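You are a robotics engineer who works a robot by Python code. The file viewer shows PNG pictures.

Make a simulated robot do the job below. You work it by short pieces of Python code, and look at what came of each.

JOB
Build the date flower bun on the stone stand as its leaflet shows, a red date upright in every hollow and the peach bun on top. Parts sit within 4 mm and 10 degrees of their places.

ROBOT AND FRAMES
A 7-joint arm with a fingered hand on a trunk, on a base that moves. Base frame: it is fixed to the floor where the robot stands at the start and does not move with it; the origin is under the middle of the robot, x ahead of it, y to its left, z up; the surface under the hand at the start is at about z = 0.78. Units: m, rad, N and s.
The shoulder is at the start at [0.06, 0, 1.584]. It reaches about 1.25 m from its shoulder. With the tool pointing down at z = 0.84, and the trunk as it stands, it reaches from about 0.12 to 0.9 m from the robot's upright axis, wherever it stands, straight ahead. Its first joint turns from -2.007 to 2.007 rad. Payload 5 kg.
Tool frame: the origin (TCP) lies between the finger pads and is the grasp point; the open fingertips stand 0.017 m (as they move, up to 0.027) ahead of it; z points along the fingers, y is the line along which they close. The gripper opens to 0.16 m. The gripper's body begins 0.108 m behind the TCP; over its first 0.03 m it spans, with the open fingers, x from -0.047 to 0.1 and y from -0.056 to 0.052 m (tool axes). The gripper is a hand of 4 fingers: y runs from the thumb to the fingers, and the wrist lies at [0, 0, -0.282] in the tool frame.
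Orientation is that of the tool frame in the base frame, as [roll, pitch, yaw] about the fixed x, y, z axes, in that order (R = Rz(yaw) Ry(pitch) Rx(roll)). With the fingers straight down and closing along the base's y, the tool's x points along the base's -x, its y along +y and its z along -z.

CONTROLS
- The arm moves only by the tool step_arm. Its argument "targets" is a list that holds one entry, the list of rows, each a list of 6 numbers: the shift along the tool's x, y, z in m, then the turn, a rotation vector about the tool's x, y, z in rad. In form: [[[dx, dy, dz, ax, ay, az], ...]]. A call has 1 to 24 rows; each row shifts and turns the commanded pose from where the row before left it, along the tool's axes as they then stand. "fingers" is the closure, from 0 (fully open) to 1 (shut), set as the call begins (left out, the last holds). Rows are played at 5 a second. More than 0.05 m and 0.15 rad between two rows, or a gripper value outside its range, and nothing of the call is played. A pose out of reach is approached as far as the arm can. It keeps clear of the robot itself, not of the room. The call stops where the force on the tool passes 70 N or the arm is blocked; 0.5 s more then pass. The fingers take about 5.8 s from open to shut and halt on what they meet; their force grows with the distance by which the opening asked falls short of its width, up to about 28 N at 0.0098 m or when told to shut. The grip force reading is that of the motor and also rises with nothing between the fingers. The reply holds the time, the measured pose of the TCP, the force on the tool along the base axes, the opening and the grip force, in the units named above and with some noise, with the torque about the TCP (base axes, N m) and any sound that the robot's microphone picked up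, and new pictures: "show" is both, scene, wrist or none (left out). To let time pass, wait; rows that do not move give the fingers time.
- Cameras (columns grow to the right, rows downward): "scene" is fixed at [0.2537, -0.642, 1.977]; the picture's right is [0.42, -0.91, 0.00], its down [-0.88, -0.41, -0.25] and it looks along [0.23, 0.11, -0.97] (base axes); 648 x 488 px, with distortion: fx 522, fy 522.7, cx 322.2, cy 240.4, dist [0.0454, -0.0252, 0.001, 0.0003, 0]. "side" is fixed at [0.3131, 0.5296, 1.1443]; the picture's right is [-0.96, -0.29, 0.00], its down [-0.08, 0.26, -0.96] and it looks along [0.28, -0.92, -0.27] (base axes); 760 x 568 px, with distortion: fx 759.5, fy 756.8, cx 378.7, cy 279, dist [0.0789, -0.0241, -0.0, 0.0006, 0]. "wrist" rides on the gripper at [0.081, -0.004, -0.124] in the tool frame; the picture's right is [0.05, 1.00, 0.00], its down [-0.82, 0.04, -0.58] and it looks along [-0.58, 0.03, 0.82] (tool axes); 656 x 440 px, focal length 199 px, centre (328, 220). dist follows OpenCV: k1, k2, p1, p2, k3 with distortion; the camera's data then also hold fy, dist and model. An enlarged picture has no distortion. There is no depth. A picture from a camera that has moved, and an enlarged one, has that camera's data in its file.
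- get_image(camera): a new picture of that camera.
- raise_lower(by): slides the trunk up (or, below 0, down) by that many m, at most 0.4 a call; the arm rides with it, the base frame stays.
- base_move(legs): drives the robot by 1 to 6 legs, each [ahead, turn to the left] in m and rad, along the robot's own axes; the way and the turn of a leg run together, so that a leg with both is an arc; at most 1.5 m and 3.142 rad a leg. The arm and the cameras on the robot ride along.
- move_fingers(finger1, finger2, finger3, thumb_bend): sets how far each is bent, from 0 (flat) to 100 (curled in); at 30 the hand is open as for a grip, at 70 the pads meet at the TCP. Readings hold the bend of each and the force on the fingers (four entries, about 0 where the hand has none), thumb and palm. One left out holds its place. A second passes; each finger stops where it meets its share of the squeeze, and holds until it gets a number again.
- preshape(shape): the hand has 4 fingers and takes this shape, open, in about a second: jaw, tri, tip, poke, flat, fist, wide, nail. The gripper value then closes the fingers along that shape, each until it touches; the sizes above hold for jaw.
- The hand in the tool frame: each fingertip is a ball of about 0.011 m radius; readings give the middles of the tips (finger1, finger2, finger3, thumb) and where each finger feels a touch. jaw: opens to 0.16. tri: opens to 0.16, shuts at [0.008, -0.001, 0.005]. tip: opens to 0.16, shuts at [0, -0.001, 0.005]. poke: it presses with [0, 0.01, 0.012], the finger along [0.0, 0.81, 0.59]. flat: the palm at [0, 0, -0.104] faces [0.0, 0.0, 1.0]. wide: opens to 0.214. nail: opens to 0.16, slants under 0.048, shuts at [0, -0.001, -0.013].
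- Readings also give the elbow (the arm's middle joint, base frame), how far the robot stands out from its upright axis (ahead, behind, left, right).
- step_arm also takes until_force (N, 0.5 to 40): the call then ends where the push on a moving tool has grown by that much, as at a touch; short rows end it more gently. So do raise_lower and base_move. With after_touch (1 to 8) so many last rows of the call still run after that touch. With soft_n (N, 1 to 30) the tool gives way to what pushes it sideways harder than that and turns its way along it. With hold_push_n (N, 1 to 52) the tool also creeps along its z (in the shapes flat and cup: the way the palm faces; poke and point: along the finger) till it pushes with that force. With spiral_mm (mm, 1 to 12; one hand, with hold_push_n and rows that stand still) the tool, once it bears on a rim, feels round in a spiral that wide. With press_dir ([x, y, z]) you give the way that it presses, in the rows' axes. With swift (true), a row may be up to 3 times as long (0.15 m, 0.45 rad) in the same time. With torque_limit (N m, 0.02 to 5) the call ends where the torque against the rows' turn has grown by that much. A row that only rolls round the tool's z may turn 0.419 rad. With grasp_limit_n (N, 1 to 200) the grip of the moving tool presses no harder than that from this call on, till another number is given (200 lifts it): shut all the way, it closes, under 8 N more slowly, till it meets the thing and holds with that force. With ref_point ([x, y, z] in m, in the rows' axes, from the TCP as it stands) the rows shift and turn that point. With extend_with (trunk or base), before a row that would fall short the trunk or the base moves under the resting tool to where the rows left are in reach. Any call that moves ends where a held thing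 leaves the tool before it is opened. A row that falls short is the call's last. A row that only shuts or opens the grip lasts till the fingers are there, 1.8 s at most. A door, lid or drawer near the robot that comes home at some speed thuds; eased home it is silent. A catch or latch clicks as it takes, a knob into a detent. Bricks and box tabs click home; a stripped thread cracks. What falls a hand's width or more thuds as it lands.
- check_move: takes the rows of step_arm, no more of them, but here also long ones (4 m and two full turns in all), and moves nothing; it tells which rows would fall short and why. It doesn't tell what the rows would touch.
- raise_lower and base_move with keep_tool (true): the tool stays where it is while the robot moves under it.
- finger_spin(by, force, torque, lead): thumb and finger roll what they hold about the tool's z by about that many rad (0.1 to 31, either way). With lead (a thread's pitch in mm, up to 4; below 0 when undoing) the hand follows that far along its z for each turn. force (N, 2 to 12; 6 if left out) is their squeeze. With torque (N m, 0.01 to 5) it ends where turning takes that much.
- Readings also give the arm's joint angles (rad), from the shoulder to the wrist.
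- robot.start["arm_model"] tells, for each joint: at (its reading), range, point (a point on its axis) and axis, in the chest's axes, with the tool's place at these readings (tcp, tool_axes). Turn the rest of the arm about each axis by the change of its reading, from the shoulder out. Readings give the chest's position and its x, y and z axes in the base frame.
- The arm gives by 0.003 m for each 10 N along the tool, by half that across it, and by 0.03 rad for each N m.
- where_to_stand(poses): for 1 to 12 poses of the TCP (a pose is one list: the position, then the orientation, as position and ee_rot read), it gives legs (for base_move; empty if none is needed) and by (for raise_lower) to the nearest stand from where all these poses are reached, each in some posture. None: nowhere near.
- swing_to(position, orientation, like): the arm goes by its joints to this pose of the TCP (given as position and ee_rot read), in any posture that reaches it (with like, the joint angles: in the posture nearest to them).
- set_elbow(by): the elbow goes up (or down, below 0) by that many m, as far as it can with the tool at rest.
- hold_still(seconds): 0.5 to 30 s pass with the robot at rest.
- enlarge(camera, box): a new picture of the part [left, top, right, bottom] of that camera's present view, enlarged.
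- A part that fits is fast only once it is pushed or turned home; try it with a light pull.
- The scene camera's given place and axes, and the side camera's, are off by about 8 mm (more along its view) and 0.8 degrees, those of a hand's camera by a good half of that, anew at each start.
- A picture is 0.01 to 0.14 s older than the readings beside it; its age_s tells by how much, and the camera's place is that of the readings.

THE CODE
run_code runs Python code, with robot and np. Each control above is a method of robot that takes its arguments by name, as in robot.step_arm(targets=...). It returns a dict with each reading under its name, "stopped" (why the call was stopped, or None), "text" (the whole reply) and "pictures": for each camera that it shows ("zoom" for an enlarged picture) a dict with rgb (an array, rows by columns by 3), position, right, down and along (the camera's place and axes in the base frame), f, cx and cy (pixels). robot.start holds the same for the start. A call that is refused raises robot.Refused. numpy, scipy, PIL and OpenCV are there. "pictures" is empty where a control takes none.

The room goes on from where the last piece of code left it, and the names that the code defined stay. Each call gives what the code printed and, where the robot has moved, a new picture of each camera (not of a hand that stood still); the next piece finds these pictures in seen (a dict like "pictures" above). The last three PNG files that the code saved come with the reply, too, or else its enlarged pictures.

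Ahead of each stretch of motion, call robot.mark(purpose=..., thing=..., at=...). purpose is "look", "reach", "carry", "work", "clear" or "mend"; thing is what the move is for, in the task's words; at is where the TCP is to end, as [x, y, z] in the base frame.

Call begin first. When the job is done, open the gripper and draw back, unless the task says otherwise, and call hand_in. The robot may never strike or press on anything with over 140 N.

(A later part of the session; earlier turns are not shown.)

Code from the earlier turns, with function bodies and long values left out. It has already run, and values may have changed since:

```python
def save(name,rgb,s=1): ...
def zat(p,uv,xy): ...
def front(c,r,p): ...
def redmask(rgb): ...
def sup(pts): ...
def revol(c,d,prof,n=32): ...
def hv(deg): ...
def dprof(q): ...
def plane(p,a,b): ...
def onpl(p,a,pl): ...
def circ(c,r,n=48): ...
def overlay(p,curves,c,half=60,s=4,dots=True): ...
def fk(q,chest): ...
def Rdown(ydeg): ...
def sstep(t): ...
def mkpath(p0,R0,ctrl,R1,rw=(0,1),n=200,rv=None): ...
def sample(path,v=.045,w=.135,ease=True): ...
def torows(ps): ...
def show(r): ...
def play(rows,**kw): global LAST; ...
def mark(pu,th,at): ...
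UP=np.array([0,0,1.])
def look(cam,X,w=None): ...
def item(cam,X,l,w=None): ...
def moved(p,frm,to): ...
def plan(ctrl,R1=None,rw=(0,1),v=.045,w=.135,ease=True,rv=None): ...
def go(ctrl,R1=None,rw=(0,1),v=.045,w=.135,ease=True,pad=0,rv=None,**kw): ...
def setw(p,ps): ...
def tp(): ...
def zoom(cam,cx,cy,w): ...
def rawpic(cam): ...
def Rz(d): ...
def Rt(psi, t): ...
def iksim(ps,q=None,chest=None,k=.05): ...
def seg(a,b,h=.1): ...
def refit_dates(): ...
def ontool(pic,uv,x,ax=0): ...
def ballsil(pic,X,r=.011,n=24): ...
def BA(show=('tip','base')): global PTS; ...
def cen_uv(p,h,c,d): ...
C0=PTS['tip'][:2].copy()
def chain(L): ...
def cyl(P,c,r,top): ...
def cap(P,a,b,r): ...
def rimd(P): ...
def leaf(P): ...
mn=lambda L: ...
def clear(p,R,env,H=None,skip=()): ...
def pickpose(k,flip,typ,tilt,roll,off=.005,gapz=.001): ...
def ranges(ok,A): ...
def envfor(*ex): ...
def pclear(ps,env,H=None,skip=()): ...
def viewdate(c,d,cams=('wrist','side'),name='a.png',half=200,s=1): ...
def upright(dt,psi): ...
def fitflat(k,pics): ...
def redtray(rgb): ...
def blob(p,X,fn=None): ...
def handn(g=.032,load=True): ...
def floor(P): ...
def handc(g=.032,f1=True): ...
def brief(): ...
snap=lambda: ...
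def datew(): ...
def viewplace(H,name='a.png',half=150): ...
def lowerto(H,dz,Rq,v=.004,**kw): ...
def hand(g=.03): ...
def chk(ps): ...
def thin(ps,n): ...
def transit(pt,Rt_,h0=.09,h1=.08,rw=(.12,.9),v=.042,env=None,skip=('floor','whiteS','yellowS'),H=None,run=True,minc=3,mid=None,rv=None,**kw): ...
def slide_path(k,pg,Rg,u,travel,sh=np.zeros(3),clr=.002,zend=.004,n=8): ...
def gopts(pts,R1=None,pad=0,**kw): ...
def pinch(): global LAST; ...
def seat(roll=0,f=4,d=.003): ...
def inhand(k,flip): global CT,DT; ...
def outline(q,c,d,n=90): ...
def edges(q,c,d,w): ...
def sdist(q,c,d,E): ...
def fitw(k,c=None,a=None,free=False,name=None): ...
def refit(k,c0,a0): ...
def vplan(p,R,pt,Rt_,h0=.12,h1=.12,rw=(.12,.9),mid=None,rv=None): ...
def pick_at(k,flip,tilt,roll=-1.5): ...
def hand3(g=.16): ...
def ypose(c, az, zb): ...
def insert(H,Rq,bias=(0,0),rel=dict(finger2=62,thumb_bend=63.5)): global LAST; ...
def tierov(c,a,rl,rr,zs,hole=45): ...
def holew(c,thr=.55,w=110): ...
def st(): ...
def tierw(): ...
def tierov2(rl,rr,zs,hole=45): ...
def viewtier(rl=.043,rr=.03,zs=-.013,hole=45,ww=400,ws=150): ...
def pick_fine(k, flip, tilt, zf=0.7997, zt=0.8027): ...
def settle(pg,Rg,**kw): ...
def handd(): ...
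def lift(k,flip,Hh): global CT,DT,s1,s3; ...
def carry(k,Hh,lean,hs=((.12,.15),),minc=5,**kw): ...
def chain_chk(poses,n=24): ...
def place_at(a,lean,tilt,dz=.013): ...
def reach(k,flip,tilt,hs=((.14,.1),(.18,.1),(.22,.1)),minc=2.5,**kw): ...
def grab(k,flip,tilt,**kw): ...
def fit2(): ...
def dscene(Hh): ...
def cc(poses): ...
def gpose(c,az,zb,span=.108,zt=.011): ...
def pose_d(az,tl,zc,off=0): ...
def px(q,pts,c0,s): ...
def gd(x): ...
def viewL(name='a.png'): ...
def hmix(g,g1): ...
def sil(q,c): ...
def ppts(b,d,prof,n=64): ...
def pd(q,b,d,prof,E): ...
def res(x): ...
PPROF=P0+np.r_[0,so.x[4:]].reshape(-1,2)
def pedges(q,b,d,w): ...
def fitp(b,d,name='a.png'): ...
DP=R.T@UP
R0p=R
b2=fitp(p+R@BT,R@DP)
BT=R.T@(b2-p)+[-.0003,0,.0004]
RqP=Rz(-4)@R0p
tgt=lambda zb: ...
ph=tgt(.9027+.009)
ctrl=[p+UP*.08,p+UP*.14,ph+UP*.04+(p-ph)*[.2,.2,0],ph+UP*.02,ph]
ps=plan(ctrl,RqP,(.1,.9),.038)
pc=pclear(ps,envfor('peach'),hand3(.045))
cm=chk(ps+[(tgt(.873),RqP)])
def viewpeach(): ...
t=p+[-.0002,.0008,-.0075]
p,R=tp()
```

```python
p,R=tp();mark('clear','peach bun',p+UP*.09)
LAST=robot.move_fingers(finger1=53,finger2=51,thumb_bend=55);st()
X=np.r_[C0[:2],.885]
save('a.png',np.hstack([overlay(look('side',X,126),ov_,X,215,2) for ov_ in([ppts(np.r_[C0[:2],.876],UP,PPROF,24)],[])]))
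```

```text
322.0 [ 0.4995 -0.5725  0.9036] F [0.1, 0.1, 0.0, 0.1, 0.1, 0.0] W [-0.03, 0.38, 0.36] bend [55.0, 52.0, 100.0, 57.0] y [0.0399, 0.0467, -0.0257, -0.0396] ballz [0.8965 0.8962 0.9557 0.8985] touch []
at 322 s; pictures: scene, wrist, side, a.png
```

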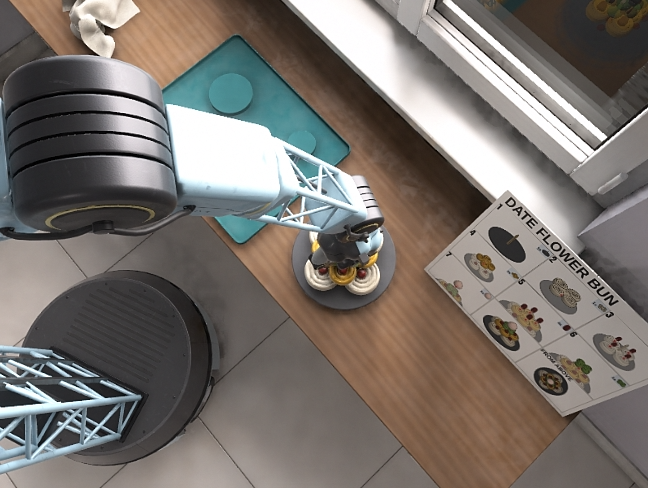

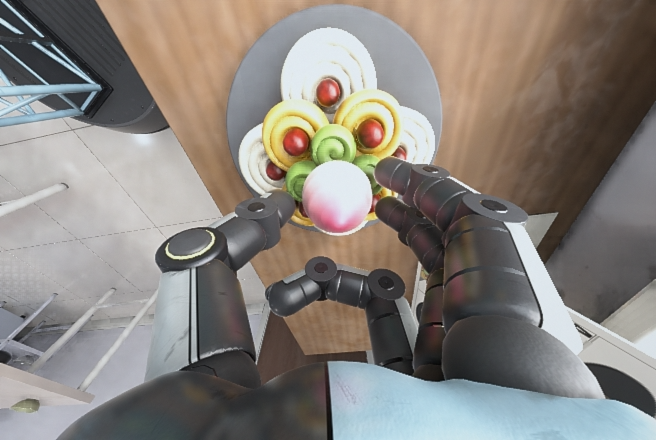

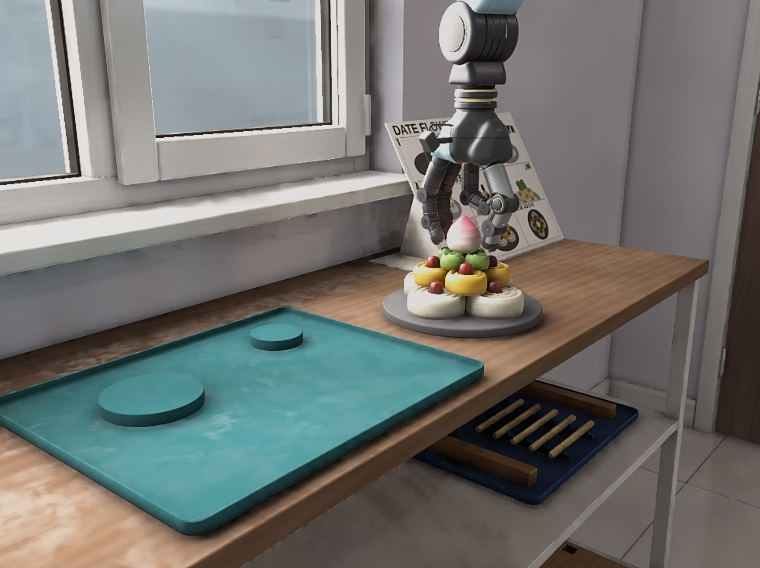

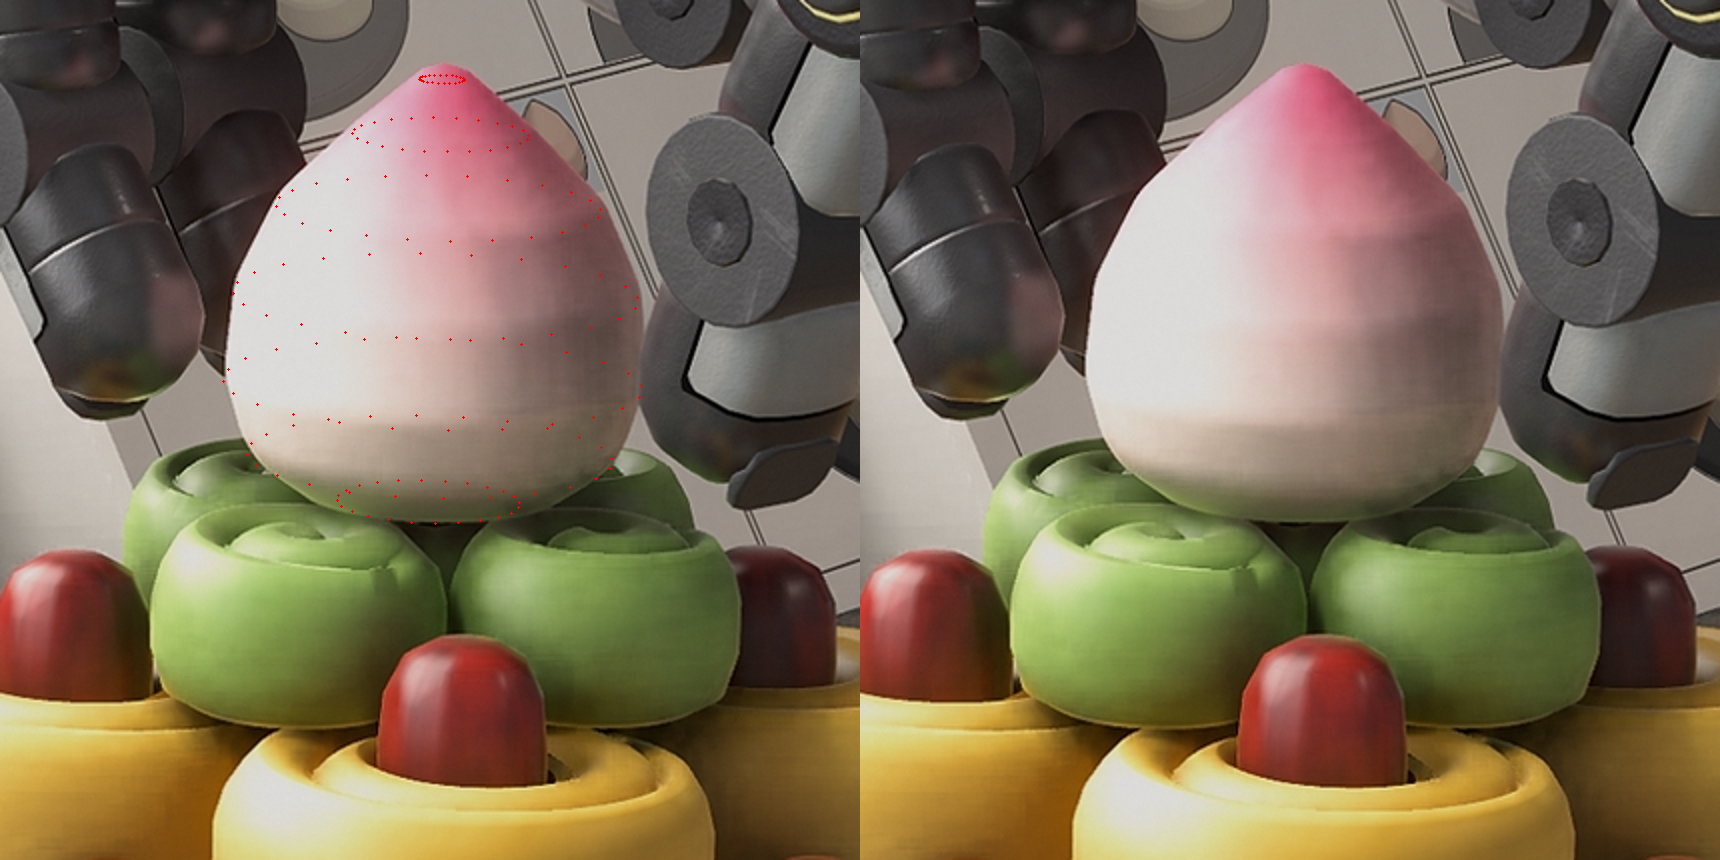

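```python
p,R=tp();pe=np.array([.55,-.33,1.04]);mark('clear','peach bun',pe)
print(chk([(p,R),(p+UP*.075,R),(pe,R)]))
go([p+UP*.075],v=.025)
p,R=tp();go([p+UP*.045,pe-[.015,.08,0],pe],v=.035,fingers=0,grasp_limit_n=200);st()
X=np.r_[C0[:2],.86]
ov=[tierov(np.r_[C0[:2],.8275],-26.5,.06,.042,-.016)[0],tierov(np.r_[C0[:2],.854],18.5,.043,.03,-.013)[0],tierov(np.r_[C0[:2],.8735],-26.5,.0265,.0175,-.009)[0],ppts(np.r_[C0[:2],.877],UP,PPROF[[2,6]],32)]
save('a.png',np.hstack([overlay(look('scene',X,140),ov,X,230,2),overlay(look('side',X,250),[],X,230,2)]))
q=zoom('scene',545,310,230);save('b.png',q['rgb'],2)
```

```text
every row is in reach
{'stopped': None, 'time_s': 323.6, 'position': [0.499, -0.5714, 0.9774], 'ee_rot': [-3.141, 0.003, 0.944], 'wrist_force': [0.8, 0.8, 0.2], 'wrist_torque': [-0.01, -0.04, 0.01], 'finger_gap': 0.0766, 'grip_force': 0.0, 'finger forces': [0.1, 0.0, 0.0, 0.0, 0.1, 0.0], 'joint angles': [0.997, 1.127, 0.117, 1.538, -0.23, 0.49, -0.117]} tips [0.0005, 0.0481, 0.0074] [-0.0001, -0.0432, 0.0042] {"joints allow a turn about the tool's z of": [4.014, -3.491]}
rows 6 at [ 0.499  -0.5714  0.9774] err [-0.0005  0.0011 -0.0012] [-0.0012 -0.0016  0.    ]
{'stopped': None, 'time_s': 326.1, 'position': [0.5513, -0.3297, 1.0432], 'ee_rot': [-3.141, 0.003, 0.942], 'wrist_force': [0.6, 0.1, 0.0], 'wrist_torque': [-0.01, -0.02, -0.02], 'finger_gap': 0.1596, 'grip_force': 0.1, 'finger forces': [0.0, 0.1, 0.0, 0.0, 0.0, 0.0], 'joint angles': [0.632, 0.892, 0.051, 1.951, -0.141, 0.302, 0.161]} tips [0.0001, 0.0894, 0.0067] [-0.0004, -0.0928, 0.0036] {"joints allow a turn about the tool's z of": [4.014, -4.014]}
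rows 10 at [ 0.5513 -0.3297  1.0432] err [0.0013 0.0003 0.0032] [-0.    -0.    -0.002]
326.1 [ 0.5513 -0.3297  1.0432] F [0.0, 0.1, 0.0, 0.0, 0.0, 0.0] W [0.6, 0.1, 0.0] bend [1.0, 30.0, 1.0, 30.0] y [0.1247, 0.0894, 0.1252, -0.0928] ballz [1.0584 1.0364 1.0578 1.0397] touch []
at 326 s; pictures: scene, wrist, side, a.png, b.png
```

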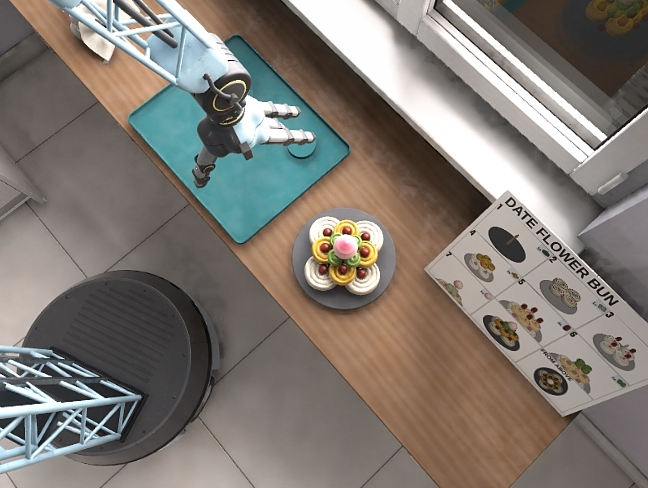

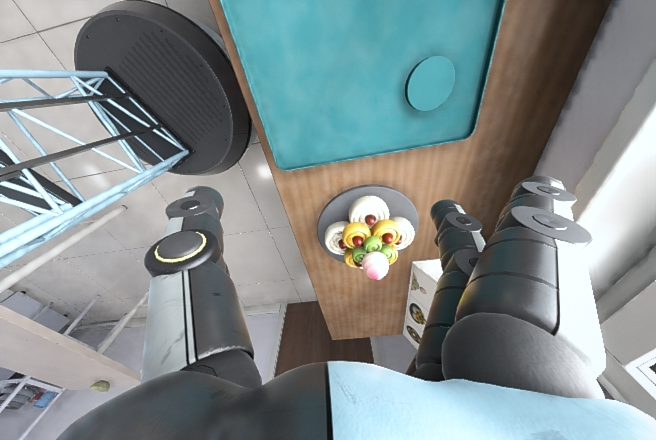

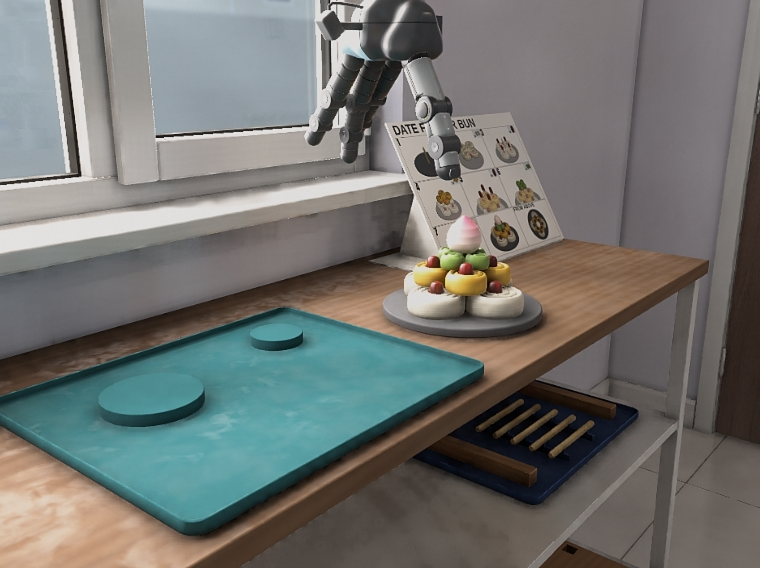

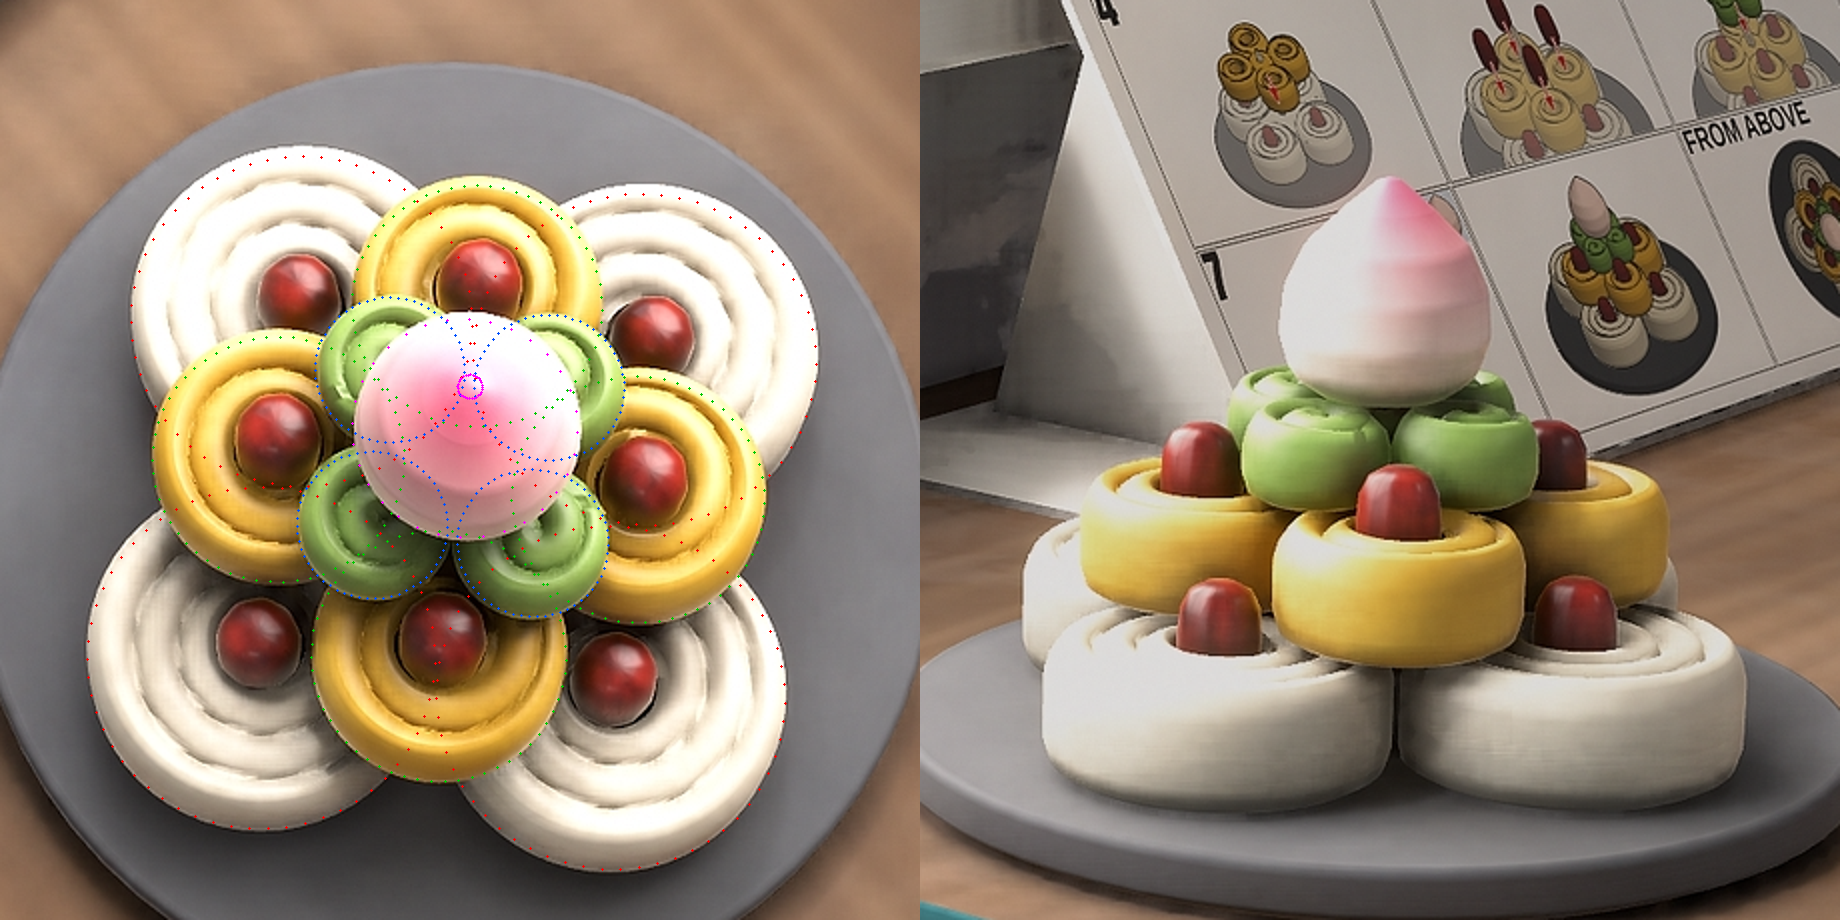

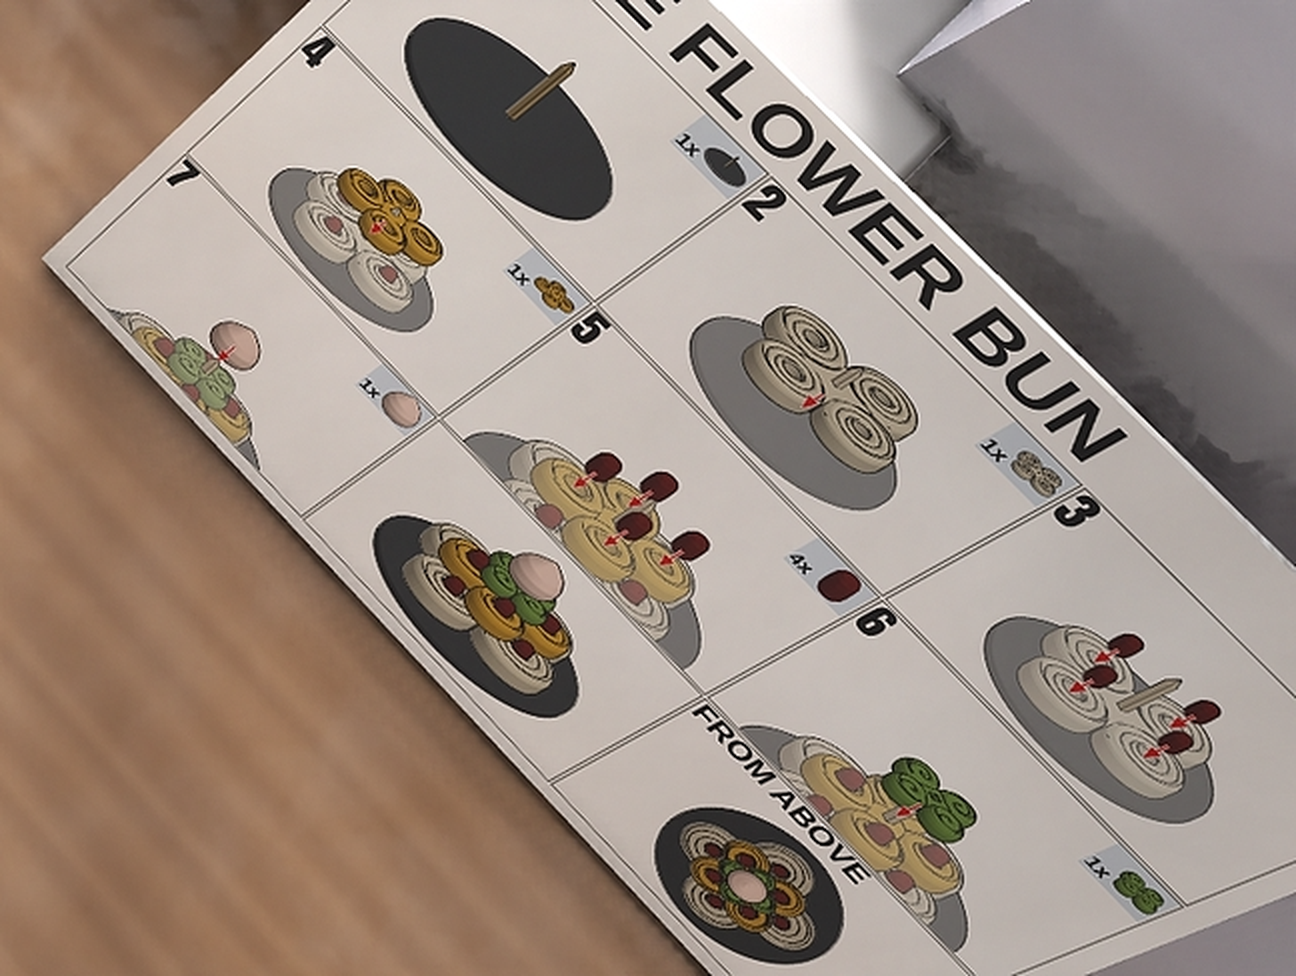

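Request:
hand_in()

```text
Handed in.
```

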